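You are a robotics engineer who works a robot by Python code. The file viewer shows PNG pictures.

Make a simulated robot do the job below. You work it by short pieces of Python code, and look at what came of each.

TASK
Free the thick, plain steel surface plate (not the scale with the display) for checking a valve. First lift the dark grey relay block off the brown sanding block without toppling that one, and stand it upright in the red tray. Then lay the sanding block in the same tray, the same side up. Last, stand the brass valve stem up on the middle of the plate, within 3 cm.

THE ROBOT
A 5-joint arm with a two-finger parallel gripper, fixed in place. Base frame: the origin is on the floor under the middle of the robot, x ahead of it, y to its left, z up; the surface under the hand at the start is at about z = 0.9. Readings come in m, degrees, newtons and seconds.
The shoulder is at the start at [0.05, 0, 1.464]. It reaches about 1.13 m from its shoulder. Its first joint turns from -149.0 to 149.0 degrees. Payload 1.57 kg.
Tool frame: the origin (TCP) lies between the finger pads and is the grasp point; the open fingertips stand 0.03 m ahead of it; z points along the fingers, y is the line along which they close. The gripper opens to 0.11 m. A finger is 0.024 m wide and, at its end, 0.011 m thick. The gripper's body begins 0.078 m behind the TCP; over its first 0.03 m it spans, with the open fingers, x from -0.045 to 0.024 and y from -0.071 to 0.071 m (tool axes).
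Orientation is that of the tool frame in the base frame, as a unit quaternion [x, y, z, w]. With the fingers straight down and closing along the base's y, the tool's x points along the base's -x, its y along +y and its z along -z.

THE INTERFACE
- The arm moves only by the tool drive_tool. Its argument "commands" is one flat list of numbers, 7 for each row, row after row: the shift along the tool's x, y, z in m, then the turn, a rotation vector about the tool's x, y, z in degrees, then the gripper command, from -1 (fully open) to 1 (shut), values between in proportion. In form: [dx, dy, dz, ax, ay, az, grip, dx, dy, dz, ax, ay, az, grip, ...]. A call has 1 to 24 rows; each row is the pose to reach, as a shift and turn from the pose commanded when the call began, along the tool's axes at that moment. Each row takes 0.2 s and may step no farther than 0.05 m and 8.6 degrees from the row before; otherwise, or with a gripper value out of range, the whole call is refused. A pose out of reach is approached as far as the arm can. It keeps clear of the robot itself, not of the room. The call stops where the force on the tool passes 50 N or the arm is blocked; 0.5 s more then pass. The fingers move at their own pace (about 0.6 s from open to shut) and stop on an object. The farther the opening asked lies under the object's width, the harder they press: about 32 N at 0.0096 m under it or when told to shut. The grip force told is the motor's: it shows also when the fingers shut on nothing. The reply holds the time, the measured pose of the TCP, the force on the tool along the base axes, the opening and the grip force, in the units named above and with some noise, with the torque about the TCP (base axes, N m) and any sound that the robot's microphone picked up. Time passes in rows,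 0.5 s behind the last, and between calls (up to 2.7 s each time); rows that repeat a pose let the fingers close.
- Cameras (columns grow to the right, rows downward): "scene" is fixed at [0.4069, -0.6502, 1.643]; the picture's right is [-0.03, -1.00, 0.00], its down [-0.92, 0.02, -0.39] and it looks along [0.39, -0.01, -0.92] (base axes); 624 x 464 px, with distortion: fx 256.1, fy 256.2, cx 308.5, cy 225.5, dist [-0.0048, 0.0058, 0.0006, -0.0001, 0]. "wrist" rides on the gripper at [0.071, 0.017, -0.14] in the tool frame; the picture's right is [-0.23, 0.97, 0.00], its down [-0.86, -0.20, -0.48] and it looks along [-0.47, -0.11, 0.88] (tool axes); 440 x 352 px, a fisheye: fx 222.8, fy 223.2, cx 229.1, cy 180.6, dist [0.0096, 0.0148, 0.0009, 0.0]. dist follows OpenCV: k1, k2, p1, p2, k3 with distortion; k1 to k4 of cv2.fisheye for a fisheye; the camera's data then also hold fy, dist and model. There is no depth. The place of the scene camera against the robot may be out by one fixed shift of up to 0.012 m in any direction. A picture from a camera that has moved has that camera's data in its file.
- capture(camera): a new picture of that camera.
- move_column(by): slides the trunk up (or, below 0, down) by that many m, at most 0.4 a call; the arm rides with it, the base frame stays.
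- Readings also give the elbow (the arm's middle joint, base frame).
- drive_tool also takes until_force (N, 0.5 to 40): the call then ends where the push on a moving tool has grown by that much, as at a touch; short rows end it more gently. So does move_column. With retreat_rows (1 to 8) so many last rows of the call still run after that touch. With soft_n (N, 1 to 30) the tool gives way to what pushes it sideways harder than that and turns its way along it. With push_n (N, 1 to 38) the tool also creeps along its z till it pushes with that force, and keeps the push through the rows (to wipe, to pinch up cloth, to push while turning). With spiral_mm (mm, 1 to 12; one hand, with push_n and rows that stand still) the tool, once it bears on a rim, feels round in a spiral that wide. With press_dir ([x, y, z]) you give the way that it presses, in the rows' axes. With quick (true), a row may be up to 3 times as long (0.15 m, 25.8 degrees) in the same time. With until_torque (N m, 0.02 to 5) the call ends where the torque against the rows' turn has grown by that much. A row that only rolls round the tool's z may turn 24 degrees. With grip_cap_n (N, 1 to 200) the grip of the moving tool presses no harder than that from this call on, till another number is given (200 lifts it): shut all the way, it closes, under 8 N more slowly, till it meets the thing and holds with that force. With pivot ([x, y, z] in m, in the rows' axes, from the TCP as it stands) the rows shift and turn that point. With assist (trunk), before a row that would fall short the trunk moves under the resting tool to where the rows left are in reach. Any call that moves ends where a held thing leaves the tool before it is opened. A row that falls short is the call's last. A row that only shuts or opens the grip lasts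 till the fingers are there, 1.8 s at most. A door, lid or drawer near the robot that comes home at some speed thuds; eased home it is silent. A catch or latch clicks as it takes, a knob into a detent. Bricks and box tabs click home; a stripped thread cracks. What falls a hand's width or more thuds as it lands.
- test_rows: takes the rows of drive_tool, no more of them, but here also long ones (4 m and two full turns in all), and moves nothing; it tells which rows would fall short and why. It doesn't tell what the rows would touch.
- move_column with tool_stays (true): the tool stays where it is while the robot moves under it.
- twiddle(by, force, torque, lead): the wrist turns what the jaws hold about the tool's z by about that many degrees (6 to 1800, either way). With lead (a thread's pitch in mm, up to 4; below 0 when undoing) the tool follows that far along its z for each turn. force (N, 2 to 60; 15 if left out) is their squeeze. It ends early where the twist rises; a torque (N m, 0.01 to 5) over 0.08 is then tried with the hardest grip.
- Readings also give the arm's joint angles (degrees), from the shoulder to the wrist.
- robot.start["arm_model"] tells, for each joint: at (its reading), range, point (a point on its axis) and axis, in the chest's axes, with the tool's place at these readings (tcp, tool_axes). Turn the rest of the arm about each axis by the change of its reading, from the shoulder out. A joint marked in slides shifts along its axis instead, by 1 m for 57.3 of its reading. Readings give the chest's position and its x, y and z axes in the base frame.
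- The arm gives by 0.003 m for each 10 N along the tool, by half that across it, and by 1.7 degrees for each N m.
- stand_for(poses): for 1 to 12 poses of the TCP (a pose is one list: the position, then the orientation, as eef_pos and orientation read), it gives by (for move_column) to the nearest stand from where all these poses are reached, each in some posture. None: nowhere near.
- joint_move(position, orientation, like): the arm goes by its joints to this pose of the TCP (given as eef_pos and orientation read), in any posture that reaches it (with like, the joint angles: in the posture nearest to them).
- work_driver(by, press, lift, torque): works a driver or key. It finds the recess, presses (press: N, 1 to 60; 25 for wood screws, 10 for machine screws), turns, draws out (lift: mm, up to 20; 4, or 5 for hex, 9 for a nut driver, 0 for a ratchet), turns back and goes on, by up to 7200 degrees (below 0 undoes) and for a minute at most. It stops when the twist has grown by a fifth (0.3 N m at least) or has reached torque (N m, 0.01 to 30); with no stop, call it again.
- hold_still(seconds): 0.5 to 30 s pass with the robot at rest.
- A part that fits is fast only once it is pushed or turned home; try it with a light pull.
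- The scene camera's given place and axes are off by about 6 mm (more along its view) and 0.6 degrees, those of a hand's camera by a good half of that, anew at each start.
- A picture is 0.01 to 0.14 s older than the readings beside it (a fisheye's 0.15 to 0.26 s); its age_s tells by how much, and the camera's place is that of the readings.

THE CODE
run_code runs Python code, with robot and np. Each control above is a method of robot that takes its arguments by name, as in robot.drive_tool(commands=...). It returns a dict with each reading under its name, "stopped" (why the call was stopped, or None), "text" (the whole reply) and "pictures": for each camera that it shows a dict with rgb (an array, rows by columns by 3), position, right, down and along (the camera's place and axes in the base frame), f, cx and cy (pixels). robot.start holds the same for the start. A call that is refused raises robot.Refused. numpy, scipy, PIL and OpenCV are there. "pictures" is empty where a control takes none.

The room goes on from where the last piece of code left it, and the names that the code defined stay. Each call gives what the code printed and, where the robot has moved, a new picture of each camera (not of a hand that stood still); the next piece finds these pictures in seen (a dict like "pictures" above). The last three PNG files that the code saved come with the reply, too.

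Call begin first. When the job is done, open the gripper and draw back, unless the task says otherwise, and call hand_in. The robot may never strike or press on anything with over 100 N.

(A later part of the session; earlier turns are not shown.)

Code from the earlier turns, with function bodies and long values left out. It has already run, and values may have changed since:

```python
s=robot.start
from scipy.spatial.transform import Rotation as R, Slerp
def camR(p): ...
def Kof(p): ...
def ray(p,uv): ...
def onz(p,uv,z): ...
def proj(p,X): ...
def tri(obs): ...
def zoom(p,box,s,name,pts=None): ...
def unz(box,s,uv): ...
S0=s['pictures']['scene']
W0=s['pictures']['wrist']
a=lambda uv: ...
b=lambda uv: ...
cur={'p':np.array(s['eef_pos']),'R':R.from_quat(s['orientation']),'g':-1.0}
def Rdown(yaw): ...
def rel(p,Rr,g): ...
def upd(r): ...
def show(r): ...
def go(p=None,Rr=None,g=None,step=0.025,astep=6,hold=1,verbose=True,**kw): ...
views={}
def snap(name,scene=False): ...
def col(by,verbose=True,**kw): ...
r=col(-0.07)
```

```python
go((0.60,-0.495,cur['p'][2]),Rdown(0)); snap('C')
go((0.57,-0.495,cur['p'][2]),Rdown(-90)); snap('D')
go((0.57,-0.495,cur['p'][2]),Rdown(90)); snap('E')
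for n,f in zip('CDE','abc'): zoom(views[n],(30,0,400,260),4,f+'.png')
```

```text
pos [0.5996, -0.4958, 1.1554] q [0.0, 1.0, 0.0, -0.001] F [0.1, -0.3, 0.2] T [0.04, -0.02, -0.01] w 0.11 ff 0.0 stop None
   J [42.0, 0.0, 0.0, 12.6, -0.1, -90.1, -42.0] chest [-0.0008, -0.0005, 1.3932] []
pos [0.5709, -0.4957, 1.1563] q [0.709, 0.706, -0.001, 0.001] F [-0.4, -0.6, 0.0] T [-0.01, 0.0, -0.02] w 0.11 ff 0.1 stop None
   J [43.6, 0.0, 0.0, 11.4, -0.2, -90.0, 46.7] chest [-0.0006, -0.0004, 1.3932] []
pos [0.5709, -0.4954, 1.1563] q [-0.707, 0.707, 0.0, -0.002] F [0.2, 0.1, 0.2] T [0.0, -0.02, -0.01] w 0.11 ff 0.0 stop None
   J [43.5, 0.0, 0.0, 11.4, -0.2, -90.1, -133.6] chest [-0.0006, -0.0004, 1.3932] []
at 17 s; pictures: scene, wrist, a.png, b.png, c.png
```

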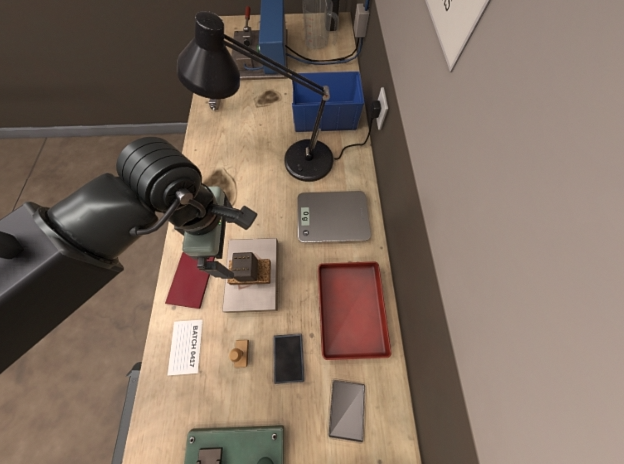

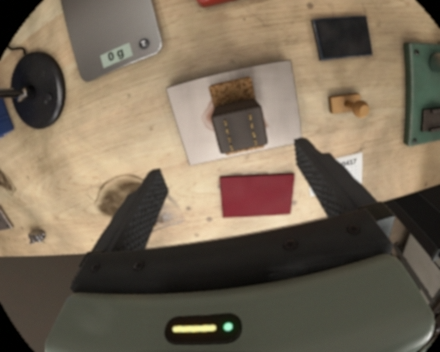

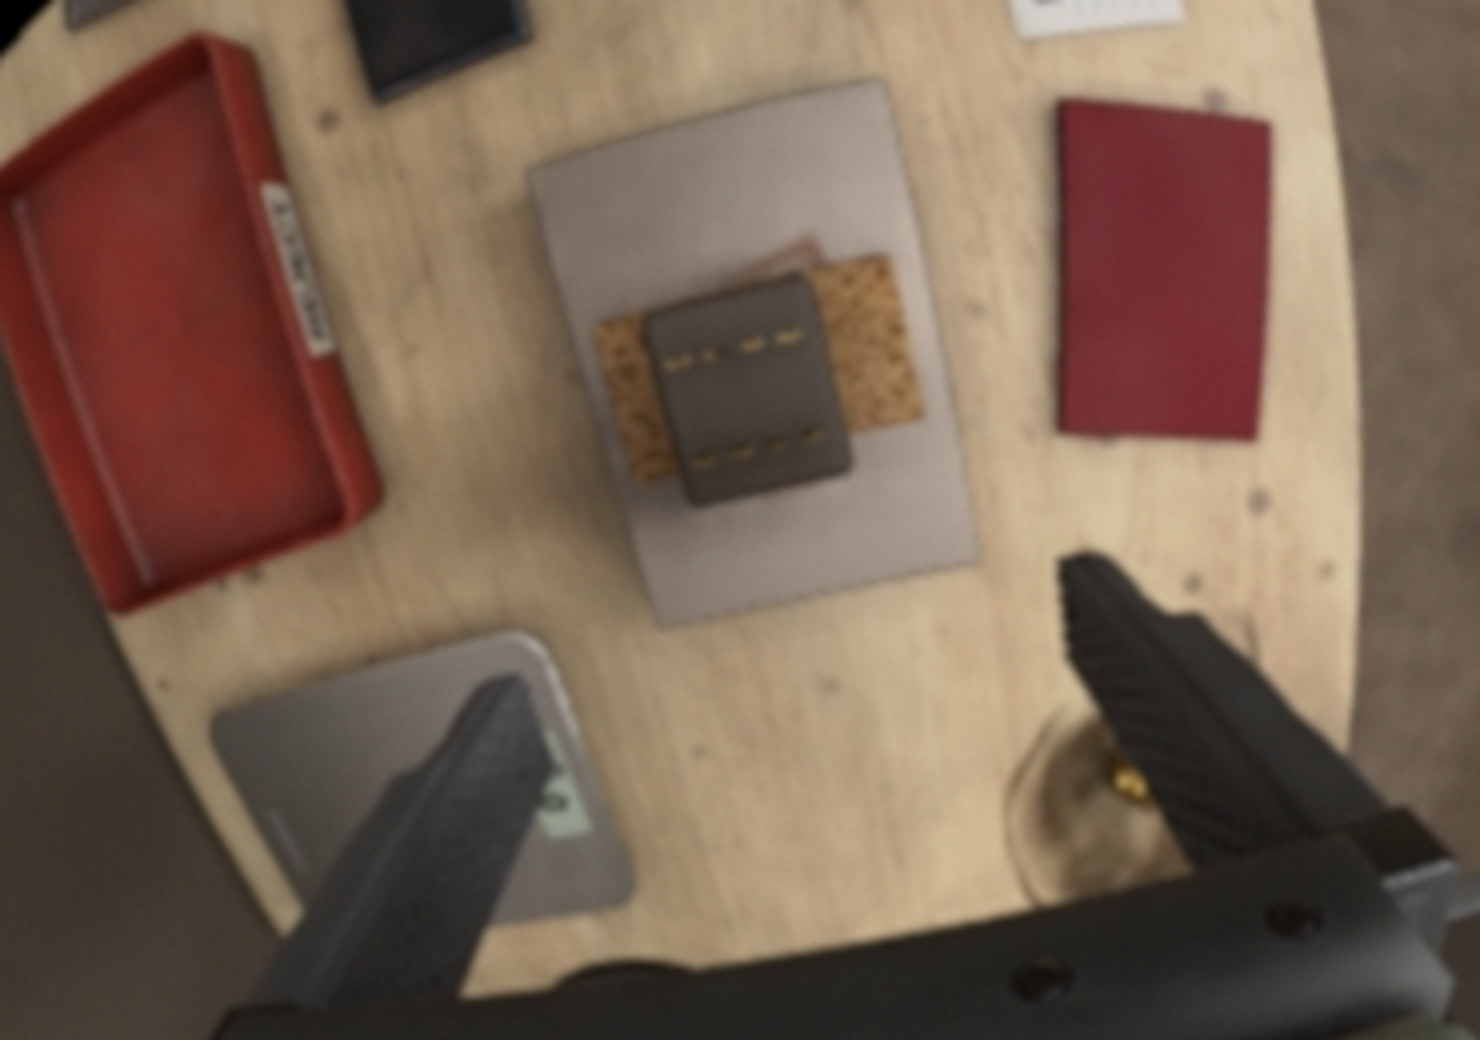

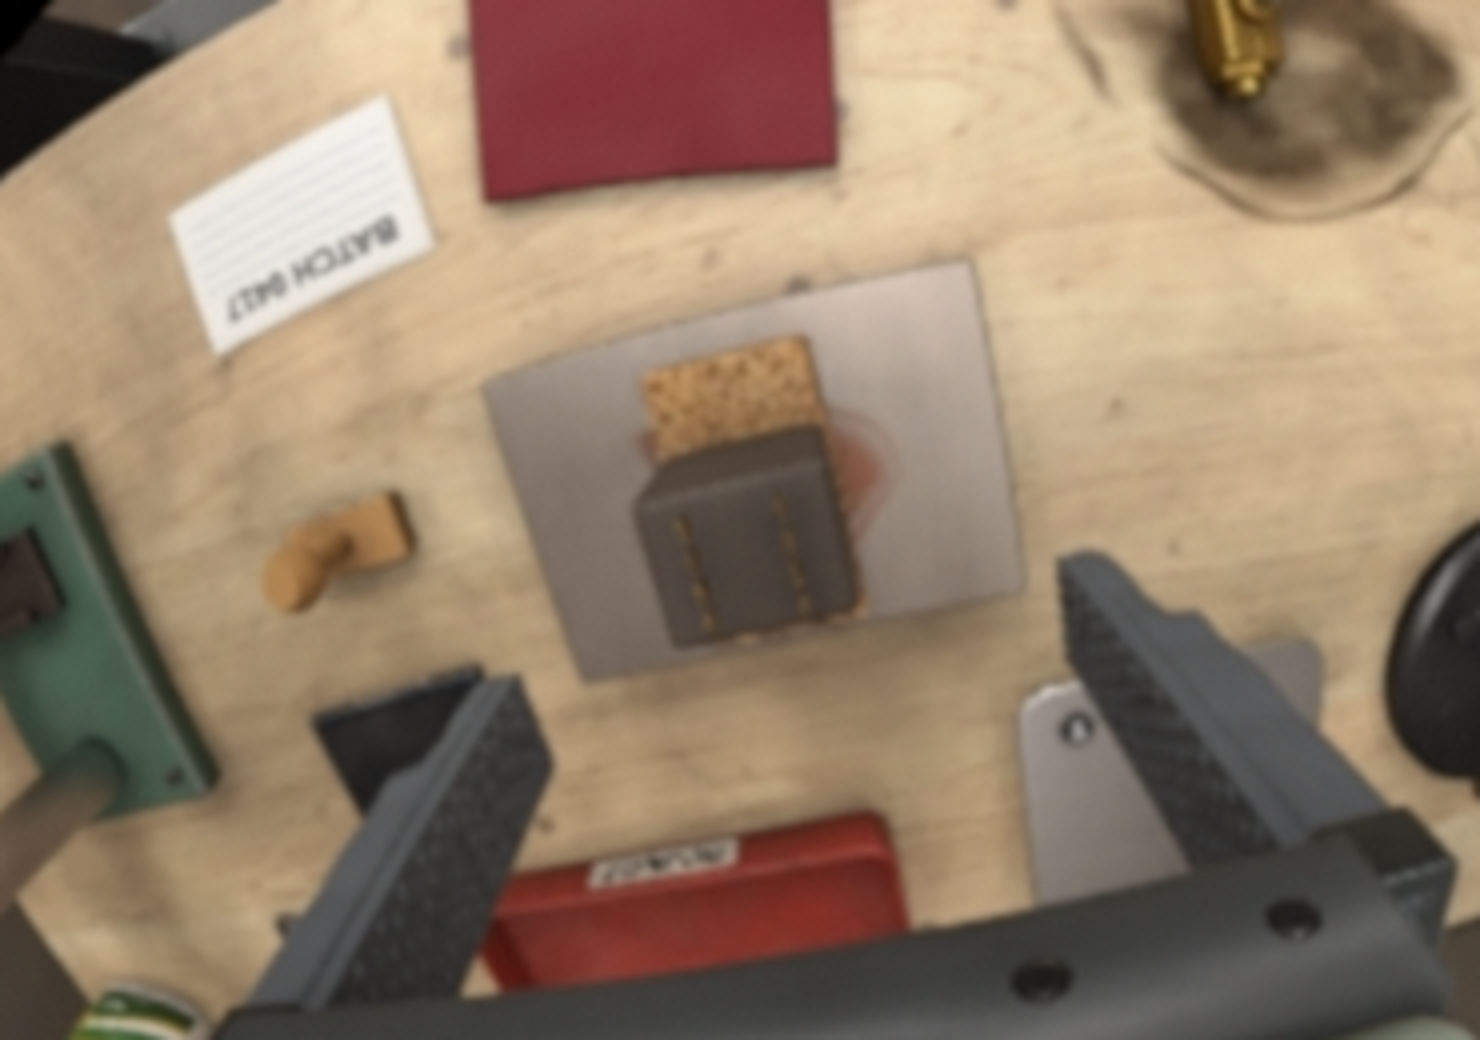

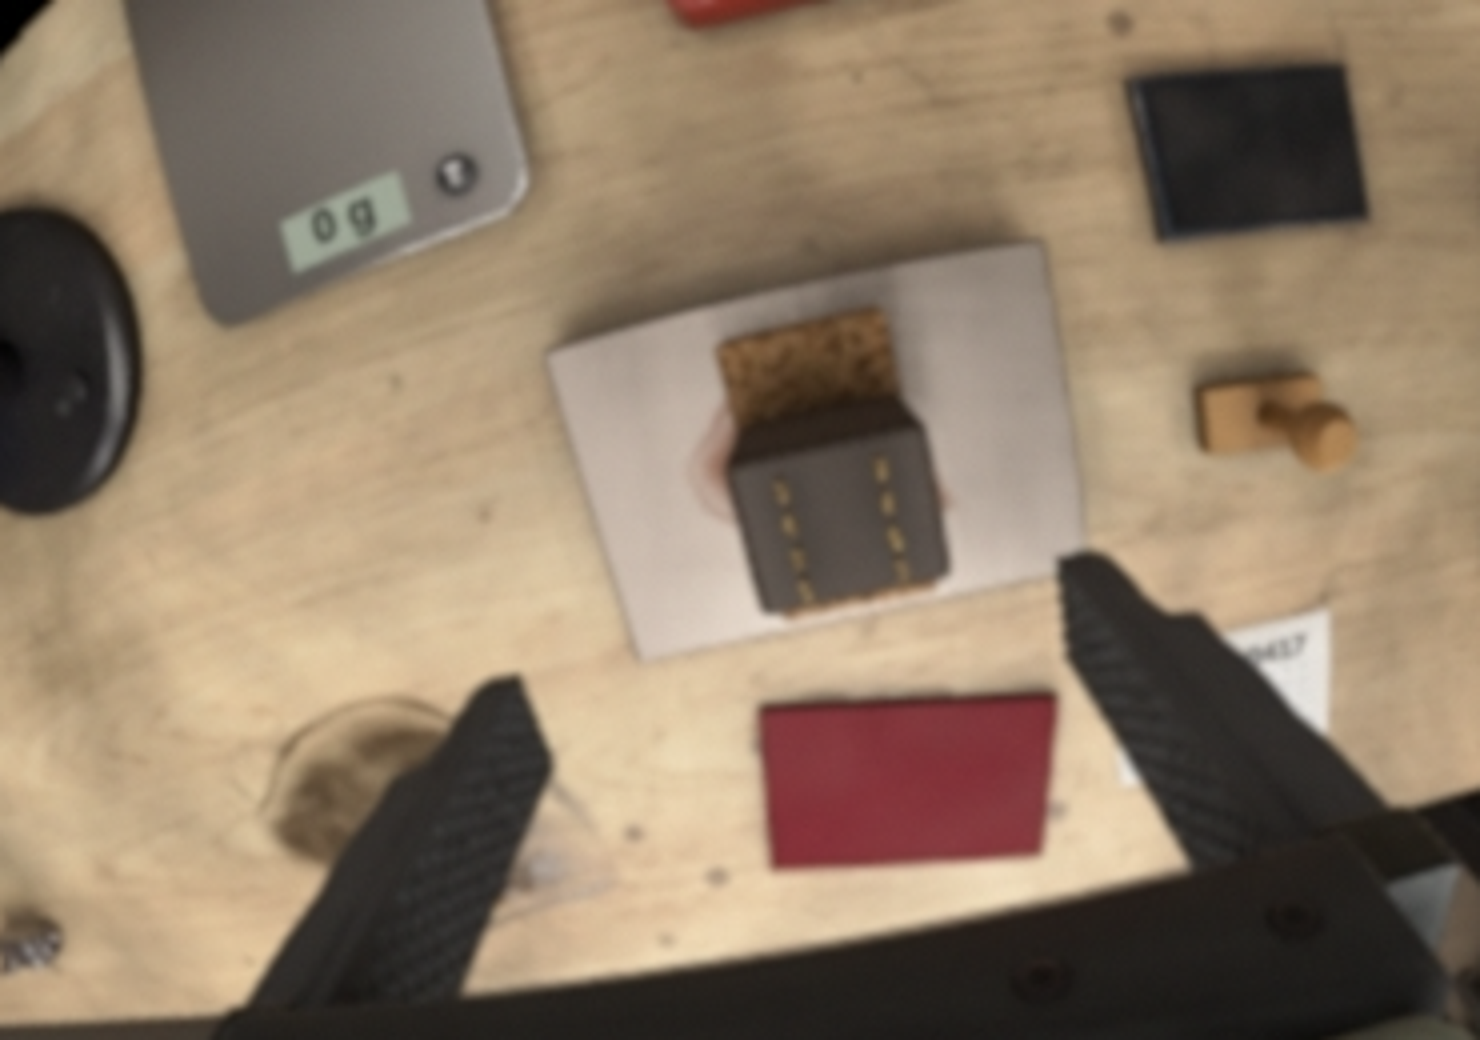

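```python
from scipy.optimize import least_squares
views['S']=S0
w=lambda uv:unz((30,0),4,uv); s14=lambda uv:unz((215,235),14,uv)
O={
'P1':dict(A=(904,320),B=(925,330),C=(882,78),D=(483,386),S=s14((110,1064))),
'P2':dict(A=(620,388),B=(586,412),C=(530,170),D=(585,682),E=(1042,241),S=s14((848,1040))),
'P3':dict(A=(723,745),B=(712,818),C=(662,628),D=(1024,592),E=(548,353),S=s14((856,48))),
'P4':dict(A=(972,696),B=(998,764),C=(978,562),D=(972,260),E=(641,660),S=s14((190,68))),
'R1':dict(A=(857,542),B=(868,606),C=(808,272),D=(634,502),E=(951,574),S=s14((232,582))),
'R2':dict(A=(733,567),B=(720,638),C=(643,313),D=(676,648),E=(921,423),S=s14((503,574))),
'R3':dict(A=(764,700),B=(757,794),C=(692,507),D=(860,610),E=(727,465),S=s14((517,240))),
'R4':dict(A=(882,678),B=(900,767),C=(855,470),D=(826,455),E=(763,614),S=s14((252,254))),
'K1':dict(A=(906,476),B=(925,514),C=(890,254),D=(640,376),S=s14((172,666))),
'K2':dict(A=(680,522),B=(657,572),C=(593,323),E=(884,307),S=s14((762,662))),
'K3':dict(A=(712,648),B=(697,718),C=(638,482),E=(716,345),S=s14((772,337))),
'K4':dict(A=(932,603),B=(956,666),C=(925,417),D=(805,335),S=s14((198,350))),
'd1':dict(A=(433,313),B=(377,322),C=(328,120),D=(545,823),E=(1120,22),S=a((808,877))),
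'd2':dict(A=(1178,306),B=(1238,317),C=(1216,98),D=(457,45),E=(1058,810),S=a((119,740))),
'd3':dict(C=(1259,500),E=(716,877),S=a((171,413))),
'd4':dict(C=(1192,582),E=(633,832),S=a((241,355))),
'd5':dict(A=(853,779),B=(862,849),C=(828,685),D=(1116,406),E=(484,513),S=a((542,322))),
'd6':dict(B=(742,901),C=(700,750),D=(1174,546),E=(394,382),S=a((657,287))),
'T1':dict(A=(322,242),B=(245,242),C=(203,35),S=a((866,996))),
'T2':dict(A=(103,362),B=(17,385),S=a((1203,985))),
'T3':dict(A=(252,718),B=(192,779),C=(115,615),S=a((1142,512))),
'T4':dict(A=(465,658),B=(420,722),C=(350,528),D=(888,845),S=a((843,518))),
}
for k in O:
    for v in O[k]:
        if v!='S': O[k][v]=w(O[k][v])
def corr(p,c):
    q=dict(p); M=camR(p)
    d=c[:6] if p['model']=='fisheye' else c[6:12]
    M2=R.from_rotvec(d[3:]).as_matrix()@M
    q['right'],q['down'],q['along']=M2; q['position']=np.array(p['position'])+d[:3]@M
    return q
def BA():
    names=list(O)
    X0=np.array([tri([(views[v],uv) for v,uv in O[k].items()])[0] for k in names])
    def res(x):
        c=x[:12];X=x[12:].reshape(-1,3);V={v:corr(views[v],c) for v in views};o=[]
        for k,Xk in zip(names,X):
            for v,uv in O[k].items(): o+=list((proj(V[v],Xk)[0]-uv)/0.6)
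        return np.r_[o,c/np.array([.003]*3+[.006]*3+[.01]*3+[.01]*3)]
    f=least_squares(res,np.r_[np.zeros(12),X0.ravel()],loss='soft_l1',x_scale=0.003)
    print('cal',f.x[:12],'rms',np.sqrt(np.mean(f.fun**2))*0.6)
    return f.x[:12],dict(zip(names,f.x[12:].reshape(-1,3)))
cal,PT=BA()
for k,v in PT.items(): print(k,v)
for g in 'PRKT':
    Q=np.array([PT[g+str(i)] for i in range(1,5)])
    e1=(Q[3]-Q[0]+Q[2]-Q[1])/2;e2=(Q[0]-Q[1]+Q[3]-Q[2])/2
    print(g,Q.mean(0),np.linalg.norm(e1),np.linalg.norm(e2),np.degrees(np.arctan2(e1[1],e1[0])),np.degrees(np.arctan2(-e2[0],e2[1])))
```

```text
cal [ 0.0004  0.0002  0.0001 -0.0045 -0.0026  0.0011  0.0066  0.0018 -0.0025
  0.0129  0.0031 -0.0081] rms 0.38743100035510286
P1 [ 0.4584 -0.43    0.948 ]
P2 [ 0.4584 -0.5656  0.9463]
P3 [ 0.6525 -0.5659  0.9494]
P4 [ 0.6542 -0.4298  0.9477]
R1 [ 0.5276 -0.4742  1.045 ]
R2 [ 0.5275 -0.5207  1.0452]
R3 [ 0.5843 -0.5217  1.0468]
R4 [ 0.585  -0.4741  1.0454]
K1 [ 0.5256 -0.4443  0.9706]
K2 [ 0.5249 -0.5519  0.966 ]
K3 [ 0.5864 -0.5518  0.9734]
K4 [ 0.5861 -0.4442  0.977 ]
d1 [ 0.392  -0.6589  0.9059]
d2 [ 0.4751 -0.281   0.9098]
d3 [ 0.6649 -0.28    0.9061]
d4 [ 0.7014 -0.3182  0.9049]
d5 [ 0.7158 -0.5043  0.9076]
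d6 [ 0.7382 -0.5763  0.9058]
T1 [ 0.3403 -0.6882  0.9452]
T2 [ 0.3412 -0.8512  0.9415]
T3 [ 0.574  -0.8521  0.94  ]
T4 [ 0.5728 -0.6877  0.946 ]
P [ 0.5559 -0.4978  0.9479] 0.19500836374278882 0.1358650069017675 -0.0026933031123220915 -0.35980861516034834
R [ 0.5561 -0.4977  1.0456] 0.05710484146362442 0.04703514755076861 -0.4884170252822182 -0.48945893137222857
K [ 0.5557 -0.498   0.9718] 0.06142908902640928 0.10772086701269445 0.06464625782050691 -0.09977992965107535
T [ 0.4571 -0.7698  0.9432] 0.23264963286086576 0.16375970146576846 -0.058561250019503554 0.37935857062732803
at 17 s; pictures: none, as the robot has not moved
```

```python
col(0.07)
go((0.57,-0.495,cur['p'][2]),Rdown(0))
go(None,Rdown(-90))
wc=cur['p']+[0,0,0.2378]
def tilt(Rr,wc,n=8):
    # turn about the wrist centre
    sl=Slerp([0,1],R.concatenate([cur['R'],Rr]));cmd=[]
    for i in list(range(1,n+1))+[n]:
        rr=sl(i/n);pp=wc+rr.apply([0,0,0.2378]);cmd+=[float(x) for x in rel(pp,rr,cur['g'])]
    t=robot.test_rows(commands=cmd)['text'];print(t)
    if 'every row' not in t: return
    r=robot.drive_tool(commands=cmd);upd(r);show(r);cur['p'],cur['R']=pp,rr
tilt(R.from_euler('y',35,degrees=True)*Rdown(-90),wc); snap('F')
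tilt(Rdown(-90),wc)
tilt(R.from_euler('y',-35,degrees=True)*Rdown(-90),wc); snap('G')
tilt(Rdown(-90),wc)
zoom(views['F'],(0,0,440,352),3,'a.png');zoom(views['G'],(0,0,440,352),3,'b.png')
```

```text
pos [0.5701, -0.4961, 1.2254] q [-0.707, 0.708, 0.001, -0.002] F [0.0, 0.1, 0.2] T [-0.01, 0.02, -0.02] w 0.11 ff 0.1 stop None
   J [43.5, 0.0, 0.0, 11.4, -0.2, -90.0, -133.4] chest [0.0001, -0.0001, 1.4645] []
pos [0.5703, -0.4962, 1.2259] q [0.003, 1.0, 0.0, -0.002] F [0.3, -0.6, 0.4] T [-0.01, 0.03, -0.06] w 0.11 ff 0.1 stop None
   J [43.6, 0.0, 0.0, 11.4, -0.2, -90.1, -43.3] chest [0.0, 0.0, 1.4645] []
pos [0.57, -0.495, 1.2262] q [0.71, 0.705, -0.003, -0.001] F [0.0, -0.8, -0.2] T [0.02, 0.01, -0.04] w 0.11 ff 0.1 stop None
   J [43.5, 0.0, 0.0, 11.4, -0.4, -90.1, 46.8] chest [0.0001, 0.0001, 1.4645] []
every row is in reach
pos [0.4334, -0.4956, 1.2687] q [0.675, 0.674, -0.212, -0.212] F [-0.4, 0.4, 0.3] T [0.02, -0.02, -0.02] w 0.11 ff 0.0 stop None
   J [43.7, 0.0, 0.0, 11.3, -25.6, -114.5, 40.7] chest [-0.0001, -0.0001, 1.4646] []
every row is in reach
pos [0.5699, -0.496, 1.2258] q [0.708, 0.706, 0.0, -0.001] F [-1.8, -0.1, 0.1] T [0.0, 0.02, 0.05] w 0.11 ff 0.0 stop None
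   J [43.6, 0.0, 0.0, 11.4, 0.0, -90.1, 46.6] chest [-0.0001, 0.0002, 1.4644] []
every row is in reach
pos [0.7064, -0.4967, 1.2688] q [0.676, 0.674, 0.209, 0.212] F [-1.0, -0.4, 0.2] T [0.02, 0.0, 0.01] w 0.11 ff 0.1 stop None
   J [43.5, 0.0, 0.0, 11.4, 25.2, -65.5, 41.2] chest [0.0002, 0.0, 1.4648] []
every row is in reach
pos [0.5696, -0.4972, 1.2268] q [0.708, 0.706, 0.002, -0.001] F [0.0, 0.4, 0.3] T [0.0, 0.01, -0.03] w 0.11 ff 0.1 stop None
   J [43.8, 0.0, 0.0, 11.4, 0.2, -90.1, 46.3] chest [0.0, -0.0001, 1.4644] []
at 35 s; pictures: scene, wrist, a.png, b.png
```

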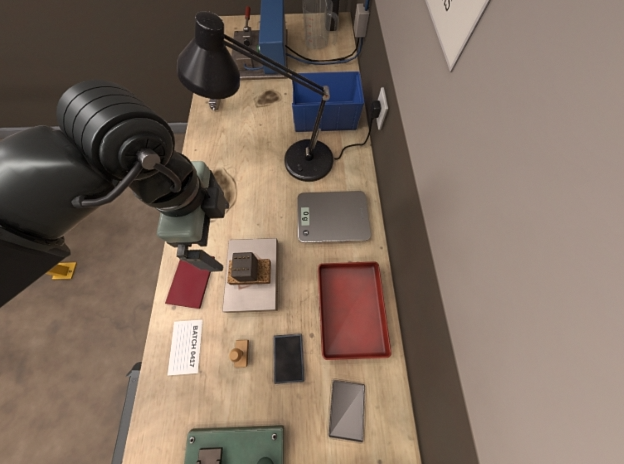

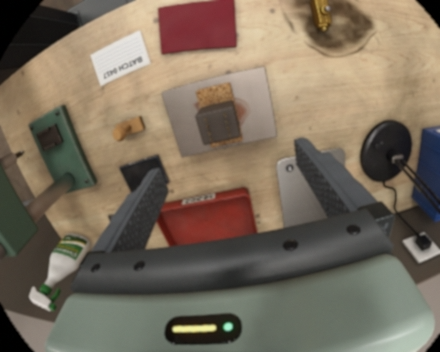

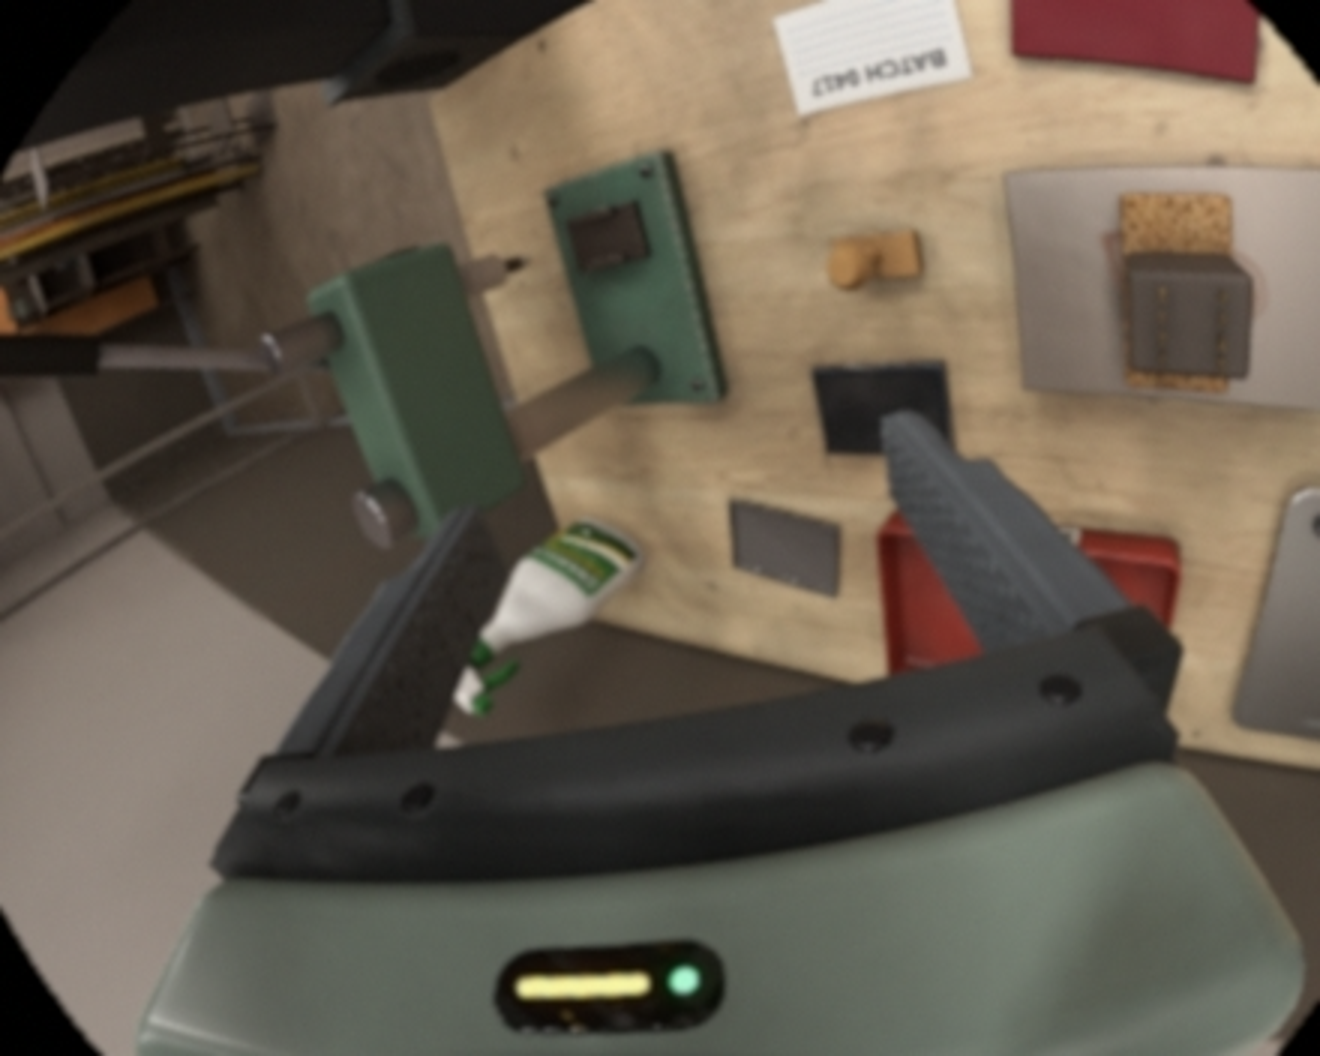

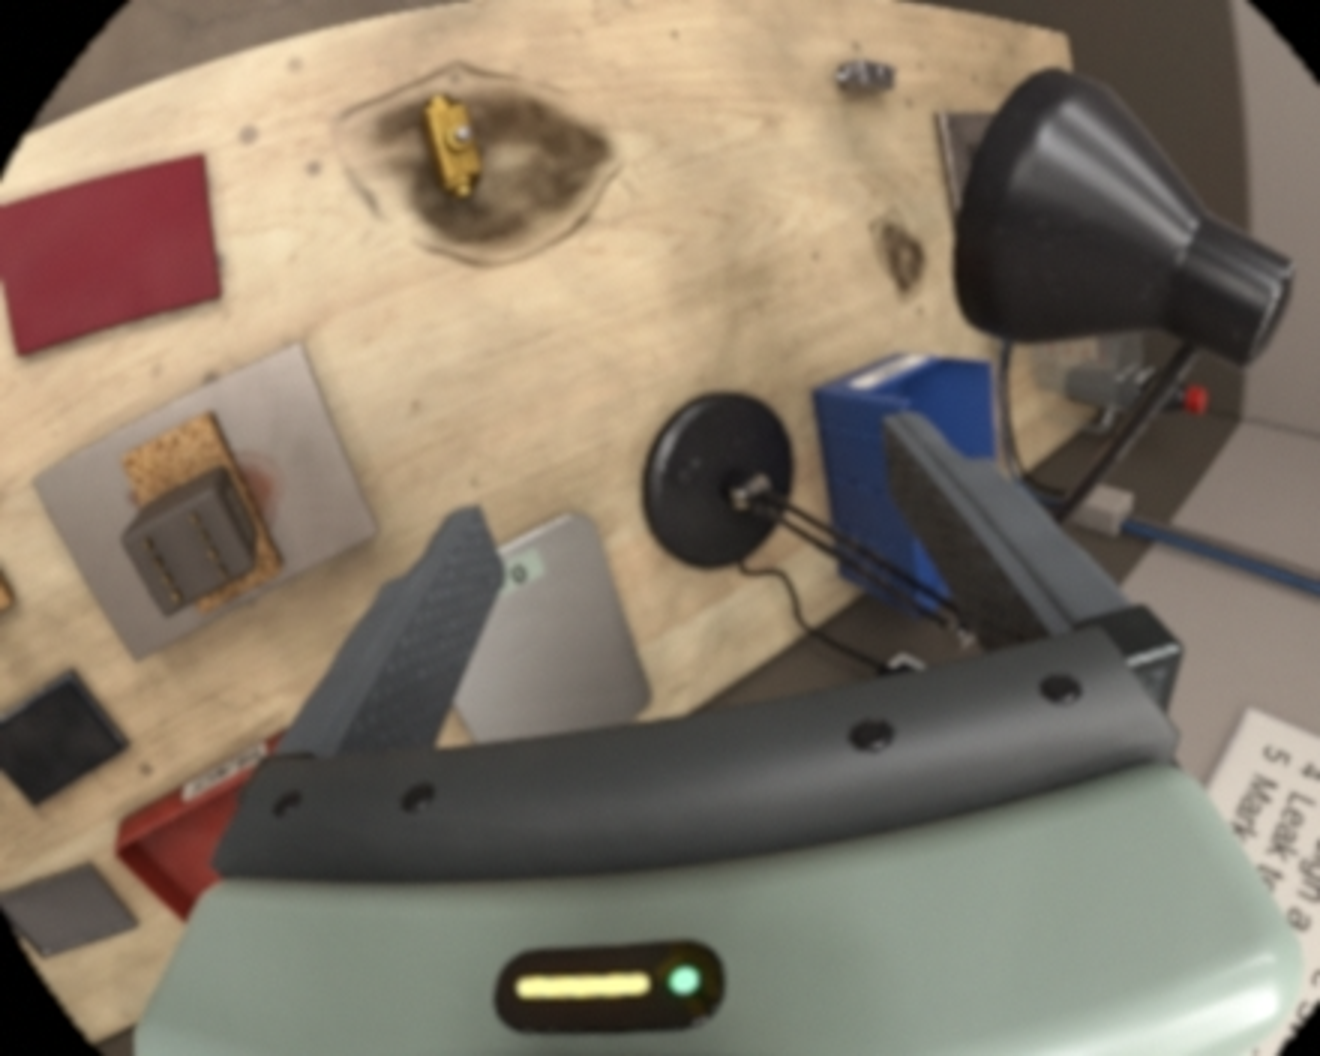

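```python
V=lambda n:corr(views[n],cal)
views['W0']=W0
def onx(p,uv,x):
    d=ray(p,uv); o=np.array(p['position'])
    return o+d*((x-o[0])/d[:,0])[:,None]
print('press base',onz(V('F'),b([(662,152),(715,398),(547,192),(635,378),(608,235)]),0.925))
print('head corner',tri([(V('F'),b((523,482))),(V('W0'),b((500,5)))]),tri([(V('F'),b((440,545))),(V('W0'),b((365,50)))]))
print('ram',onx(V('F'),b([(520,263),(270,350),(100,355),(0,355),(372,520)]),0.13))
print('head',onx(V('F'),b([(448,247),(345,283),(523,482),(440,545)]),0.17))
print('lamp top',tri([(V('S'),(209,20)),(V('G'),b((1268,312)))]))
print('lamp shade',tri([(V('S'),(208.5,74)),(V('G'),b((1030,205)))]))
print('stem',tri([(V('S'),unz((180,180),20,(412,335))),(V('G'),b((464,133)))]))
print('valve end',tri([(V('S'),unz((180,180),20,(700,428))),(V('G'),b((462,189))),(V('D'),w((1243,85)))]))
print('valve end',tri([(V('S'),unz((180,180),20,(265,440))),(V('G'),b((443,100)))]))
```

```text
press base [[ 0.2025 -0.371   0.925 ]
 [ 0.197  -0.5829  0.925 ]
 [ 0.0666 -0.3719  0.925 ]
 [ 0.1127 -0.5606  0.925 ]
 [ 0.1254 -0.4266  0.925 ]]
head corner (array([ 0.1779, -0.5392,  1.133 ]), [array([ -5.8, -10.6]), array([-18.8,  14. ])]) (array([ 0.1999, -0.5478,  1.2121]), [array([-1.9, -6.9]), array([-14.7,   9.3])])
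ram [[ 0.13   -0.4285  1.034 ]
 [ 0.13   -0.4243  1.2381]
 [ 0.13   -0.3875  1.3311]
 [ 0.13   -0.3646  1.3803]
 [ 0.13   -0.5481  1.2183]]
head [[ 0.17   -0.4039  1.1214]
 [ 0.17   -0.4052  1.1967]
 [ 0.17   -0.5677  1.1228]
 [ 0.17   -0.5727  1.1993]]
lamp top (array([ 0.9469, -0.4866,  1.3472]), [array([0.5, 0.6]), array([ 0.6, -0.4])])
lamp shade (array([ 0.9479, -0.4457,  1.2364]), [array([0.8, 1.3]), array([ 1.7, -0.9])])
stem (array([ 0.7895, -0.336 ,  0.9623]), [array([-0.1,  0.1]), array([0.3, 0.1])])
valve end (array([ 0.7883, -0.3686,  0.9303]), [array([-0.2,  0.4]), array([0.4, 0.2]), array([ 0.4, -0.1])])
valve end (array([ 0.791 , -0.3012,  0.9303]), [array([ 0.3, -0.3]), array([-0.5, -0.2])])
at 35 s; pictures: none, as the robot has not moved
```

```python
print('head corner',tri([(V('F'),b((523,482))),(V('W0'),b((365,50)))]))
print('col foot',onz(V('W0'),b([(510,45)]),0.93),onz(V('W0'),b([(495,168),(824,92)]),0.925))
print('base scene',onz(V('S'),[(189,429),(283,427)],0.925))
def lat(X,ang):
    d=np.array([np.cos(np.radians(ang)),-np.sin(np.radians(ang))]);X=np.atleast_2d(X)[:,:2]-[0.05,0]
    return np.c_[X@d,X@np.array([-d[1],d[0]])]
for h in [0.03,0.04,0.05]:
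    print(h,lat(onz(V('S'),[(30,203),(47,208),(120,265),(0,217),(0,300)],1.3932+h),43.5).round(3).tolist(),lat(onz(V('S'),[(123,272),(0,370)],1.3932-h),43.5).round(3).tolist())
for ang in [58,60,61,62,63,65]:
    print(ang,lat([[0.17,-0.404],[0.18,-0.404],[0.135,-0.35]],ang)[:,1])
for p in [(0.52,-0.76),(0.53,-0.76),(0.54,-0.75),(0.51,-0.77),(0.5,-0.79)]:
    print(p,np.hypot(p[0]-.05,p[1]),robot.test_rows(commands=[float(x) for x in rel(list(p)+[cur['p'][2]],Rdown(-90),-1)])['text'])
```

```text
head corner (array([ 0.1606, -0.5725,  1.1164]), [array([0.1, 0.5]), array([ 0.9, -0.4])])
col foot [[ 0.1223 -0.555   0.93  ]] [[ 0.1973 -0.586   0.925 ]
 [ 0.1984 -0.3729  0.925 ]]
base scene [[ 0.2038 -0.3717  0.925 ]
 [ 0.2007 -0.5874  0.925 ]]
0.03 [[0.614, 0.047], [0.622, 0.03], [0.637, -0.072], [0.588, 0.054], [0.555, -0.023]] [[0.616, -0.038], [0.485, -0.032]]
0.04 [[0.618, 0.035], [0.626, 0.018], [0.64, -0.079], [0.594, 0.041], [0.562, -0.033]] [[0.612, -0.031], [0.477, -0.025]]
0.05 [[0.622, 0.022], [0.63, 0.006], [0.644, -0.086], [0.599, 0.028], [0.569, -0.042]] [[0.609, -0.024], [0.469, -0.018]]
58 [-0.1123 -0.1038 -0.1134]
60 [-0.0981 -0.0894 -0.1014]
61 [-0.0909 -0.0822 -0.0953]
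62 [-0.0837 -0.0749 -0.0893]
63 [-0.0765 -0.0676 -0.0832]
65 [-0.062  -0.0529 -0.0709]
(0.52, -0.76) 0.8935882720806042 every row is in reach
(0.53, -0.76) 0.8988882021697693 would fall short: row 1 (row 1: joint 2 at its end (1 is at the shoulder); short by 0.005 m and 0.0 degrees; no clear posture reaches the last pose from here; with assist the robot looks for a place from which the rows are in reach)
(0.54, -0.75) 0.8958794561770016 every row is in reach
(0.51, -0.77) 0.8969392398596463 every row is in reach
(0.5, -0.79) 0.9091754506144565 would fall short: row 1 (row 1: joint 2 at its end (1 is at the shoulder); short by 0.018 m and 0.0 degrees; no clear posture reaches the last pose from here; with assist the robot looks for a place from which the rows are in reach)
at 35 s; pictures: scene, wrist
```

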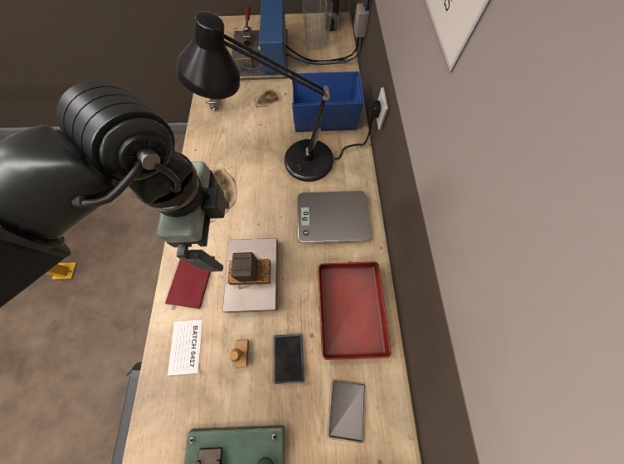

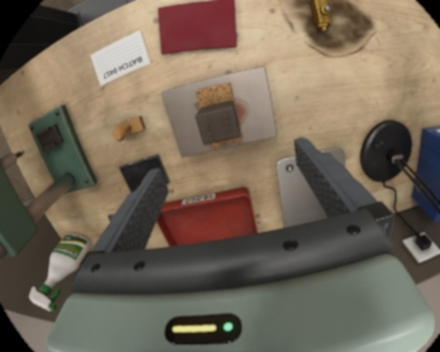

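```python
gw=lambda wd:1-2*wd/0.11
def settle(p,tol=0.0008,n=3):
    # trim the level position by the measured one
    for i in range(n):
        r=robot.hold_still(seconds=0.5);upd(r)
        e=np.array(p[:2])-np.array(r['eef_pos'][:2])
        if np.linalg.norm(e)<tol: break
        go(cur['p']+np.r_[e,0],hold=2,verbose=False)
    show(cur['last'])
def toz(z,**kw): return col(z-cur['last']['eef_pos'][2],**kw)
go((0.556,-0.4977,cur['p'][2]),Rdown(-0.4),g=gw(0.085))
toz(1.095)
settle((0.556,-0.4977))
p=snap('H')
Rq=np.array([PT['R'+str(i)] for i in range(1,5)]);Kq=np.array([PT['K'+str(i)] for i in range(1,5)])
zoom(p,(130,80,350,260),5,'a.png',proj(V('H'),np.r_[Rq,Kq]))
```

```text
pos [0.5554, -0.4987, 1.2254] q [0.003, 1.0, -0.001, 0.001] F [0.3, 0.1, -0.5] T [-0.01, 0.02, 0.0] w 0.085 ff 0.0 stop None
   J [44.6, 0.0, 0.0, 10.8, 0.0, -89.8, -44.2] chest [0.0, 0.0001, 1.4644] []
pos [0.555, -0.4981, 1.0958] q [0.005, 1.0, -0.001, 0.002] F [-0.4, -0.1, 1.1] T [-0.05, -0.04, -0.01] w 0.085 ff 0.1 stop None
   J [44.6, 0.0, 0.0, 10.8, 0.0, -89.9, -44.0] chest [0.0001, -0.0009, 1.3318] []
pos [0.5561, -0.4976, 1.0959] q [0.005, 1.0, -0.001, 0.002] F [0.7, 0.0, -0.3] T [0.02, -0.01, -0.01] w 0.085 ff 0.0 stop None
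   J [44.5, 0.0, 0.0, 10.8, 0.0, -89.9, -44.0] chest [0.0003, 0.001, 1.3317] []
at 44 s; pictures: scene, wrist, a.png
```

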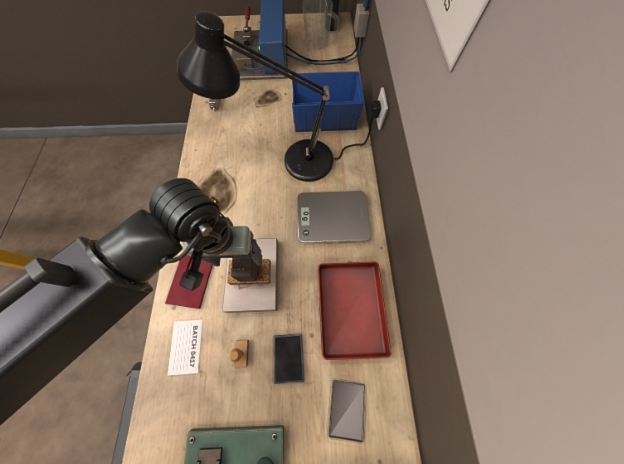

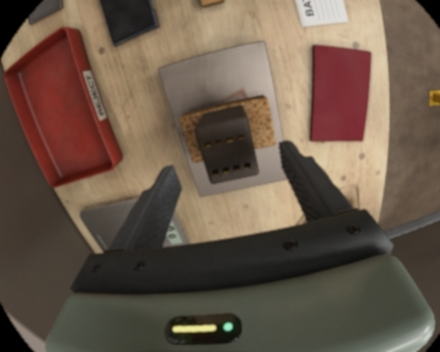

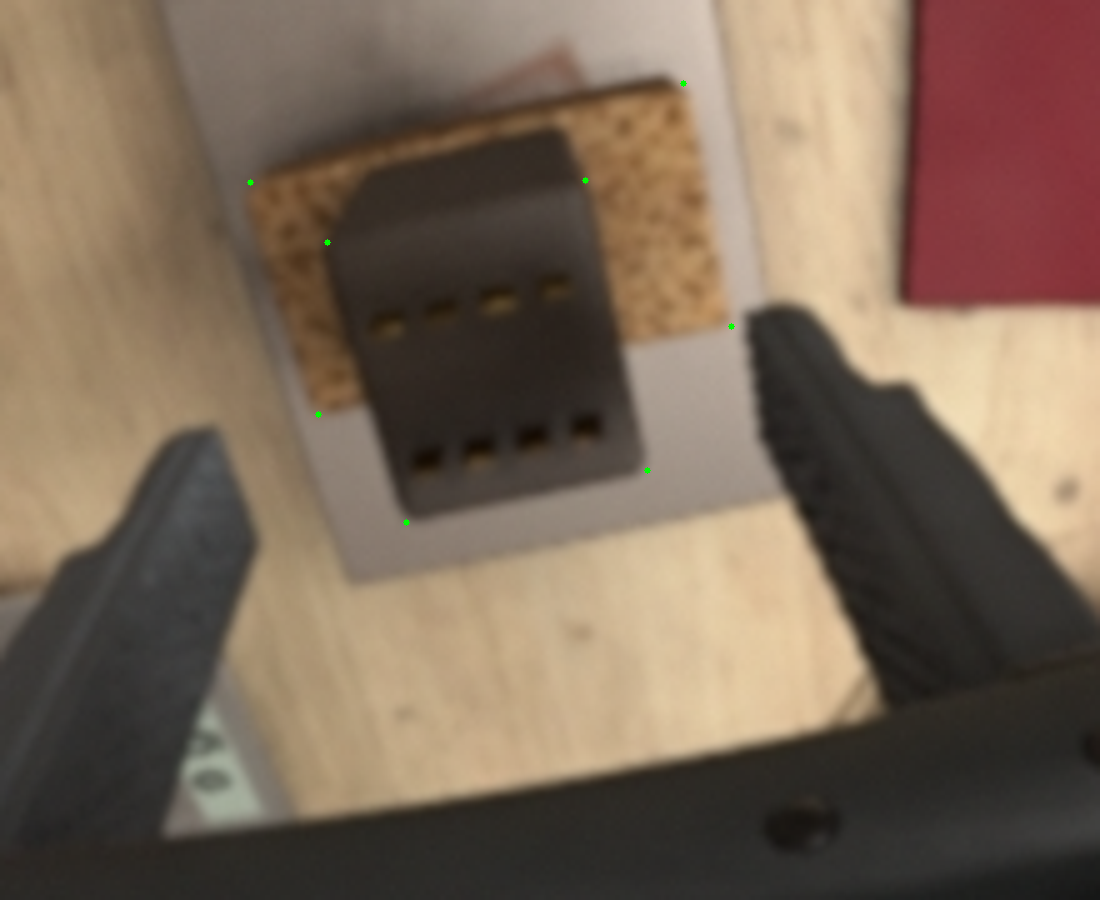

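```python
r=toz(1.021,until_force=4)
settle((0.556,-0.4977))
p=snap('I'); zoom(p,(130,80,350,260),5,'a.png')
if not r['stopped']:
    F0=robot.hold_still(seconds=1)['force'];print('F0',F0)
    go(g=gw(0.06),hold=3)
    r=go(g=1,hold=9,grip_cap_n=20)
```

```text
pos [0.5555, -0.4978, 1.0207] q [0.005, 1.0, -0.001, 0.002] F [0.2, 0.2, 0.3] T [0.0, -0.02, 0.03] w 0.085 ff 0.1 stop None
   J [44.5, 0.0, 0.0, 10.8, 0.0, -89.9, -44.0] chest [-0.0, 0.0, 1.2584] []
pos [0.5555, -0.4978, 1.0207] q [0.005, 1.0, -0.001, 0.002] F [-0.6, -0.5, -0.1] T [0.02, 0.0, 0.0] w 0.085 ff 0.0 stop None
   J [44.5, 0.0, 0.0, 10.8, 0.0, -89.9, -44.0] chest [-0.0, 0.0, 1.2584] []
F0 [0.4, 1.0, -0.6]
pos [0.5555, -0.4978, 1.0207] q [0.005, 1.0, -0.001, 0.002] F [0.4, -0.4, -0.2] T [0.0, -0.01, 0.01] w 0.0598 ff 0.1 stop None
   J [44.5, 0.0, 0.0, 10.8, 0.0, -89.9, -44.0] chest [-0.0, 0.0, 1.2584] []
pos [0.5555, -0.4978, 1.0207] q [0.005, 1.0, -0.001, 0.002] F [0.5, 0.5, -0.2] T [0.01, 0.02, -0.01] w 0.0498 ff 19.2 stop None
   J [44.5, 0.0, 0.0, 10.8, 0.0, -89.9, -44.0] chest [-0.0, 0.0, 1.2584] []
at 56 s; pictures: scene, wrist, a.png
```

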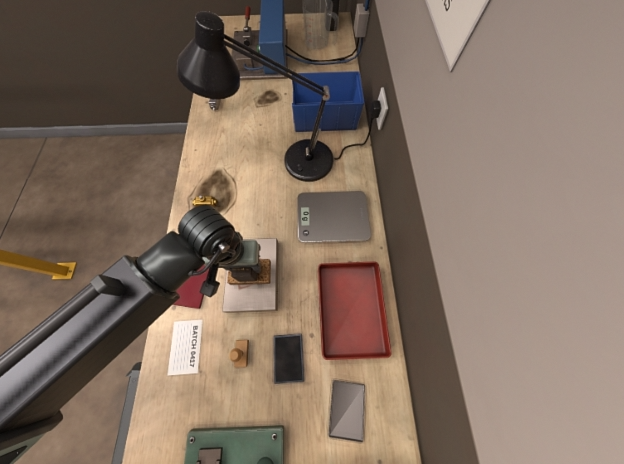

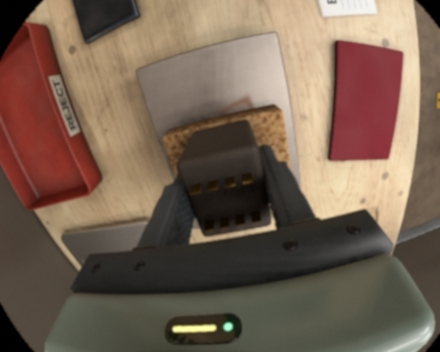

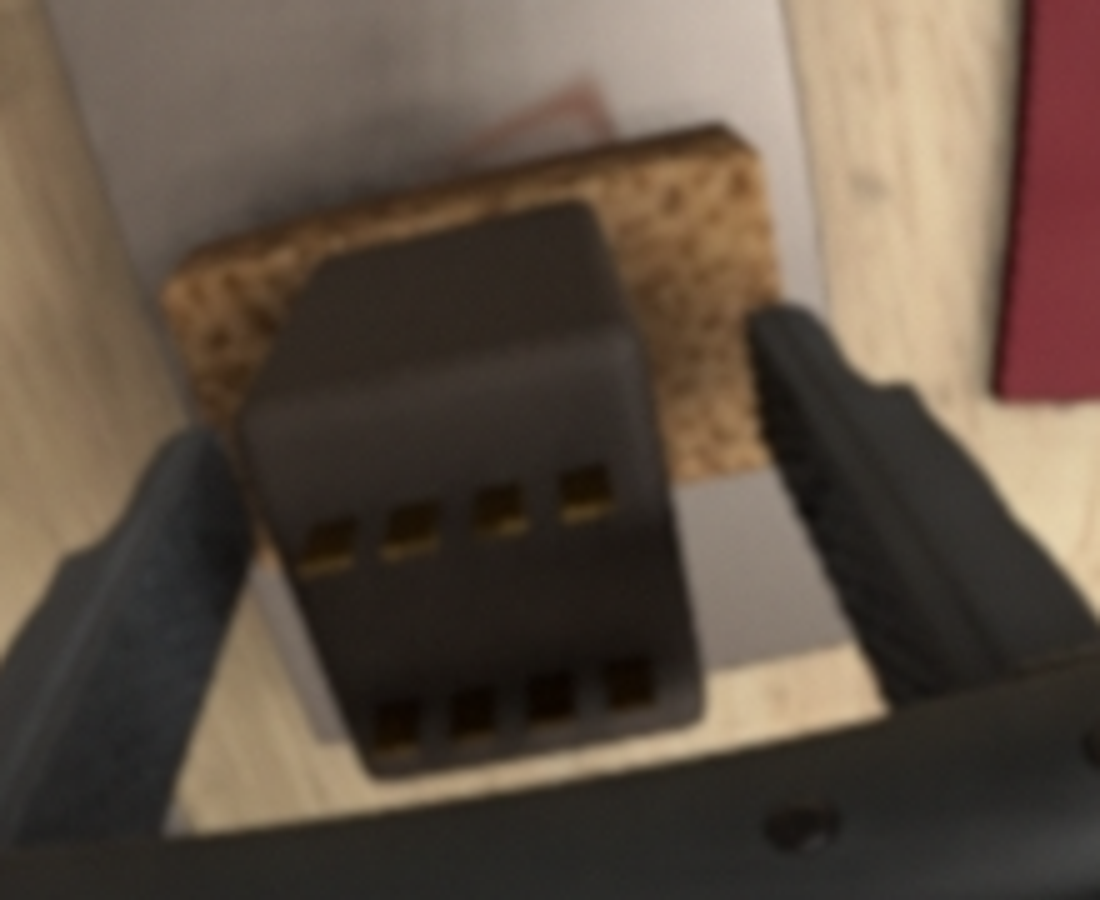

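```python
col(0.015,until_force=15)
col(0.05)
r=robot.hold_still(seconds=1.5);upd(r);show(r)
p=snap('J'); zoom(p,(130,60,350,260),5,'a.png')
```

```text
pos [0.5571, -0.4972, 1.0362] q [0.005, 1.0, -0.001, 0.002] F [-0.5, 0.3, -0.4] T [-0.02, 0.01, 0.03] w 0.0498 ff 19.3 stop None
   J [44.5, 0.0, 0.0, 10.8, 0.0, -89.9, -44.0] chest [0.0005, -0.0005, 1.2739] []
pos [0.5554, -0.4983, 1.0862] q [0.005, 1.0, -0.001, 0.002] F [-0.3, 0.2, -2.8] T [0.01, -0.01, -0.01] w 0.0498 ff 18.8 stop None
   J [44.6, 0.0, 0.0, 10.8, 0.0, -89.9, -44.0] chest [0.0003, 0.0008, 1.3242] []
pos [0.5553, -0.4983, 1.0862] q [0.005, 1.0, -0.001, 0.002] F [0.4, 0.1, -1.1] T [0.01, 0.04, 0.01] w 0.0498 ff 19.4 stop None
   J [44.6, 0.0, 0.0, 10.8, 0.0, -89.9, -44.0] chest [0.0002, 0.0008, 1.3241] []
at 60 s; pictures: scene, wrist, a.png
```

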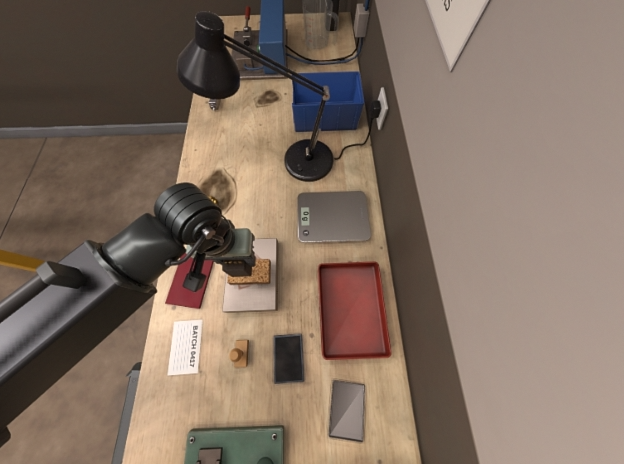

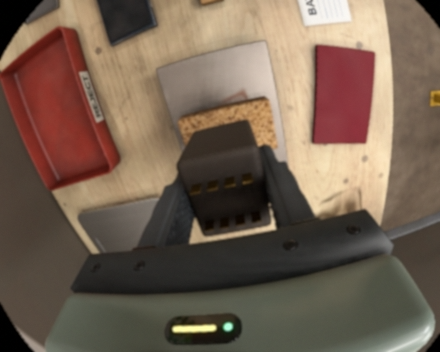

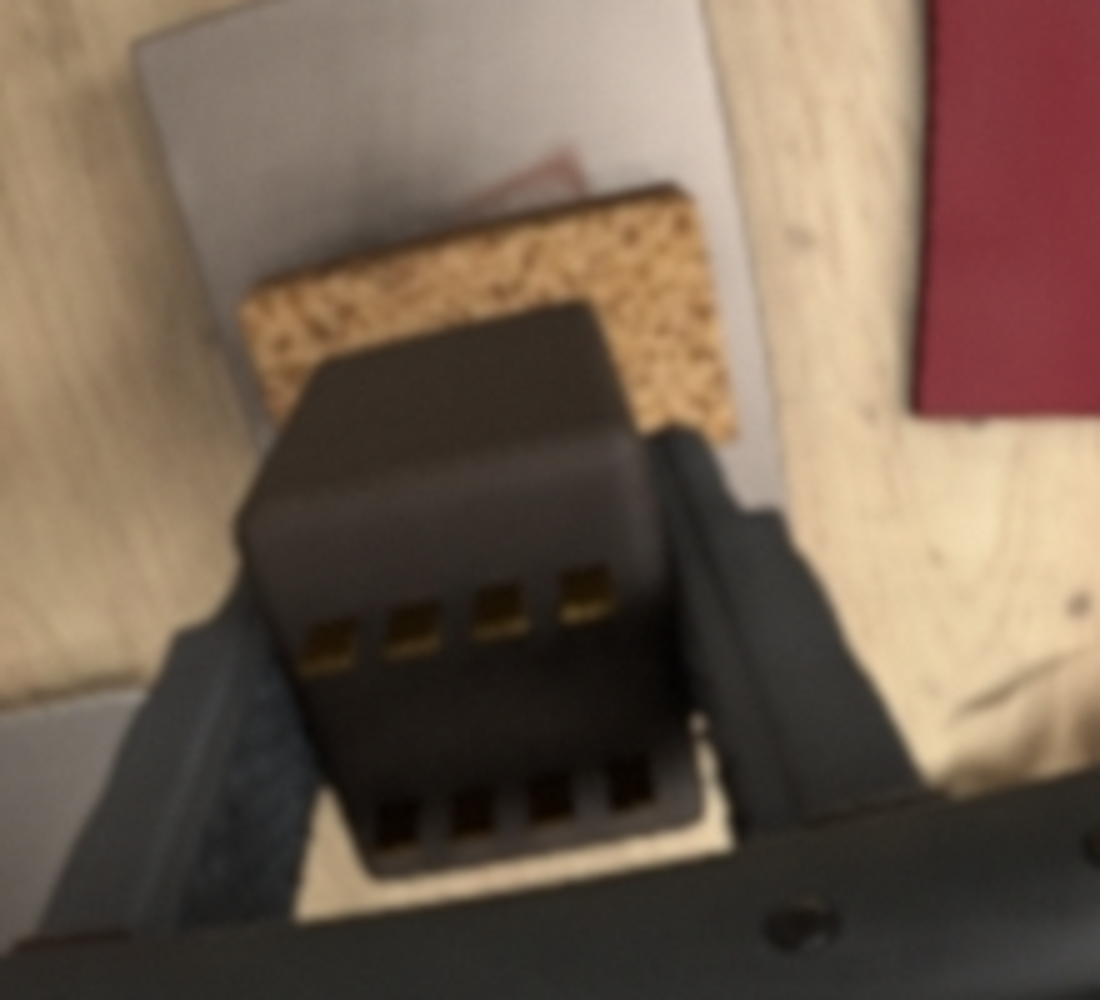

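```python
go((0.52,-0.755,cur['p'][2]),Rdown(-0.4),step=0.02,hold=2)
toz(1.01)
settle((0.52,-0.755))
p=snap('K')
Tq=np.array([PT['T'+str(i)] for i in range(1,5)])
foot=np.array([[0.52+sx*.03,-0.755+sy*.025,0.909] for sx in(-1,1) for sy in (-1,1)])
zoom(p,(60,0,400,270),4,'a.png',proj(V('K'),np.r_[Tq,foot]))
```

```text
pos [0.5359, -0.6361, 1.0862] q [0.004, 1.0, -0.001, 0.002] F [-0.1, 1.6, -0.1] T [-0.03, -0.01, -0.04] w 0.0319 ff 0.1 stop stopped in row 9: the held thing left the tool; the commanded pose is now the measured one
   J [52.6, 0.0, 0.0, 16.0, 0.0, -89.8, -52.0] chest [-0.0, 0.0008, 1.3244] ['heard: thud']
pos [0.5372, -0.6363, 1.0093] q [0.005, 1.0, -0.001, 0.002] F [-0.6, 0.1, 0.0] T [0.0, 0.01, 0.05] w 0.0001 ff 0.0 stop None
   J [52.6, 0.0, 0.0, 16.1, 0.0, -89.8, -52.0] chest [0.0004, 0.0008, 1.2463] []
pos [0.5212, -0.7557, 1.0093] q [0.005, 1.0, -0.001, 0.002] F [0.0, 0.2, 0.1] T [-0.01, 0.0, 0.01] w 0.0001 ff 0.1 stop None
   J [58.1, 0.0, 0.0, 21.2, 0.0, -89.9, -57.5] chest [0.0004, 0.0008, 1.2463] []
at 69 s; pictures: scene, wrist, a.png
```

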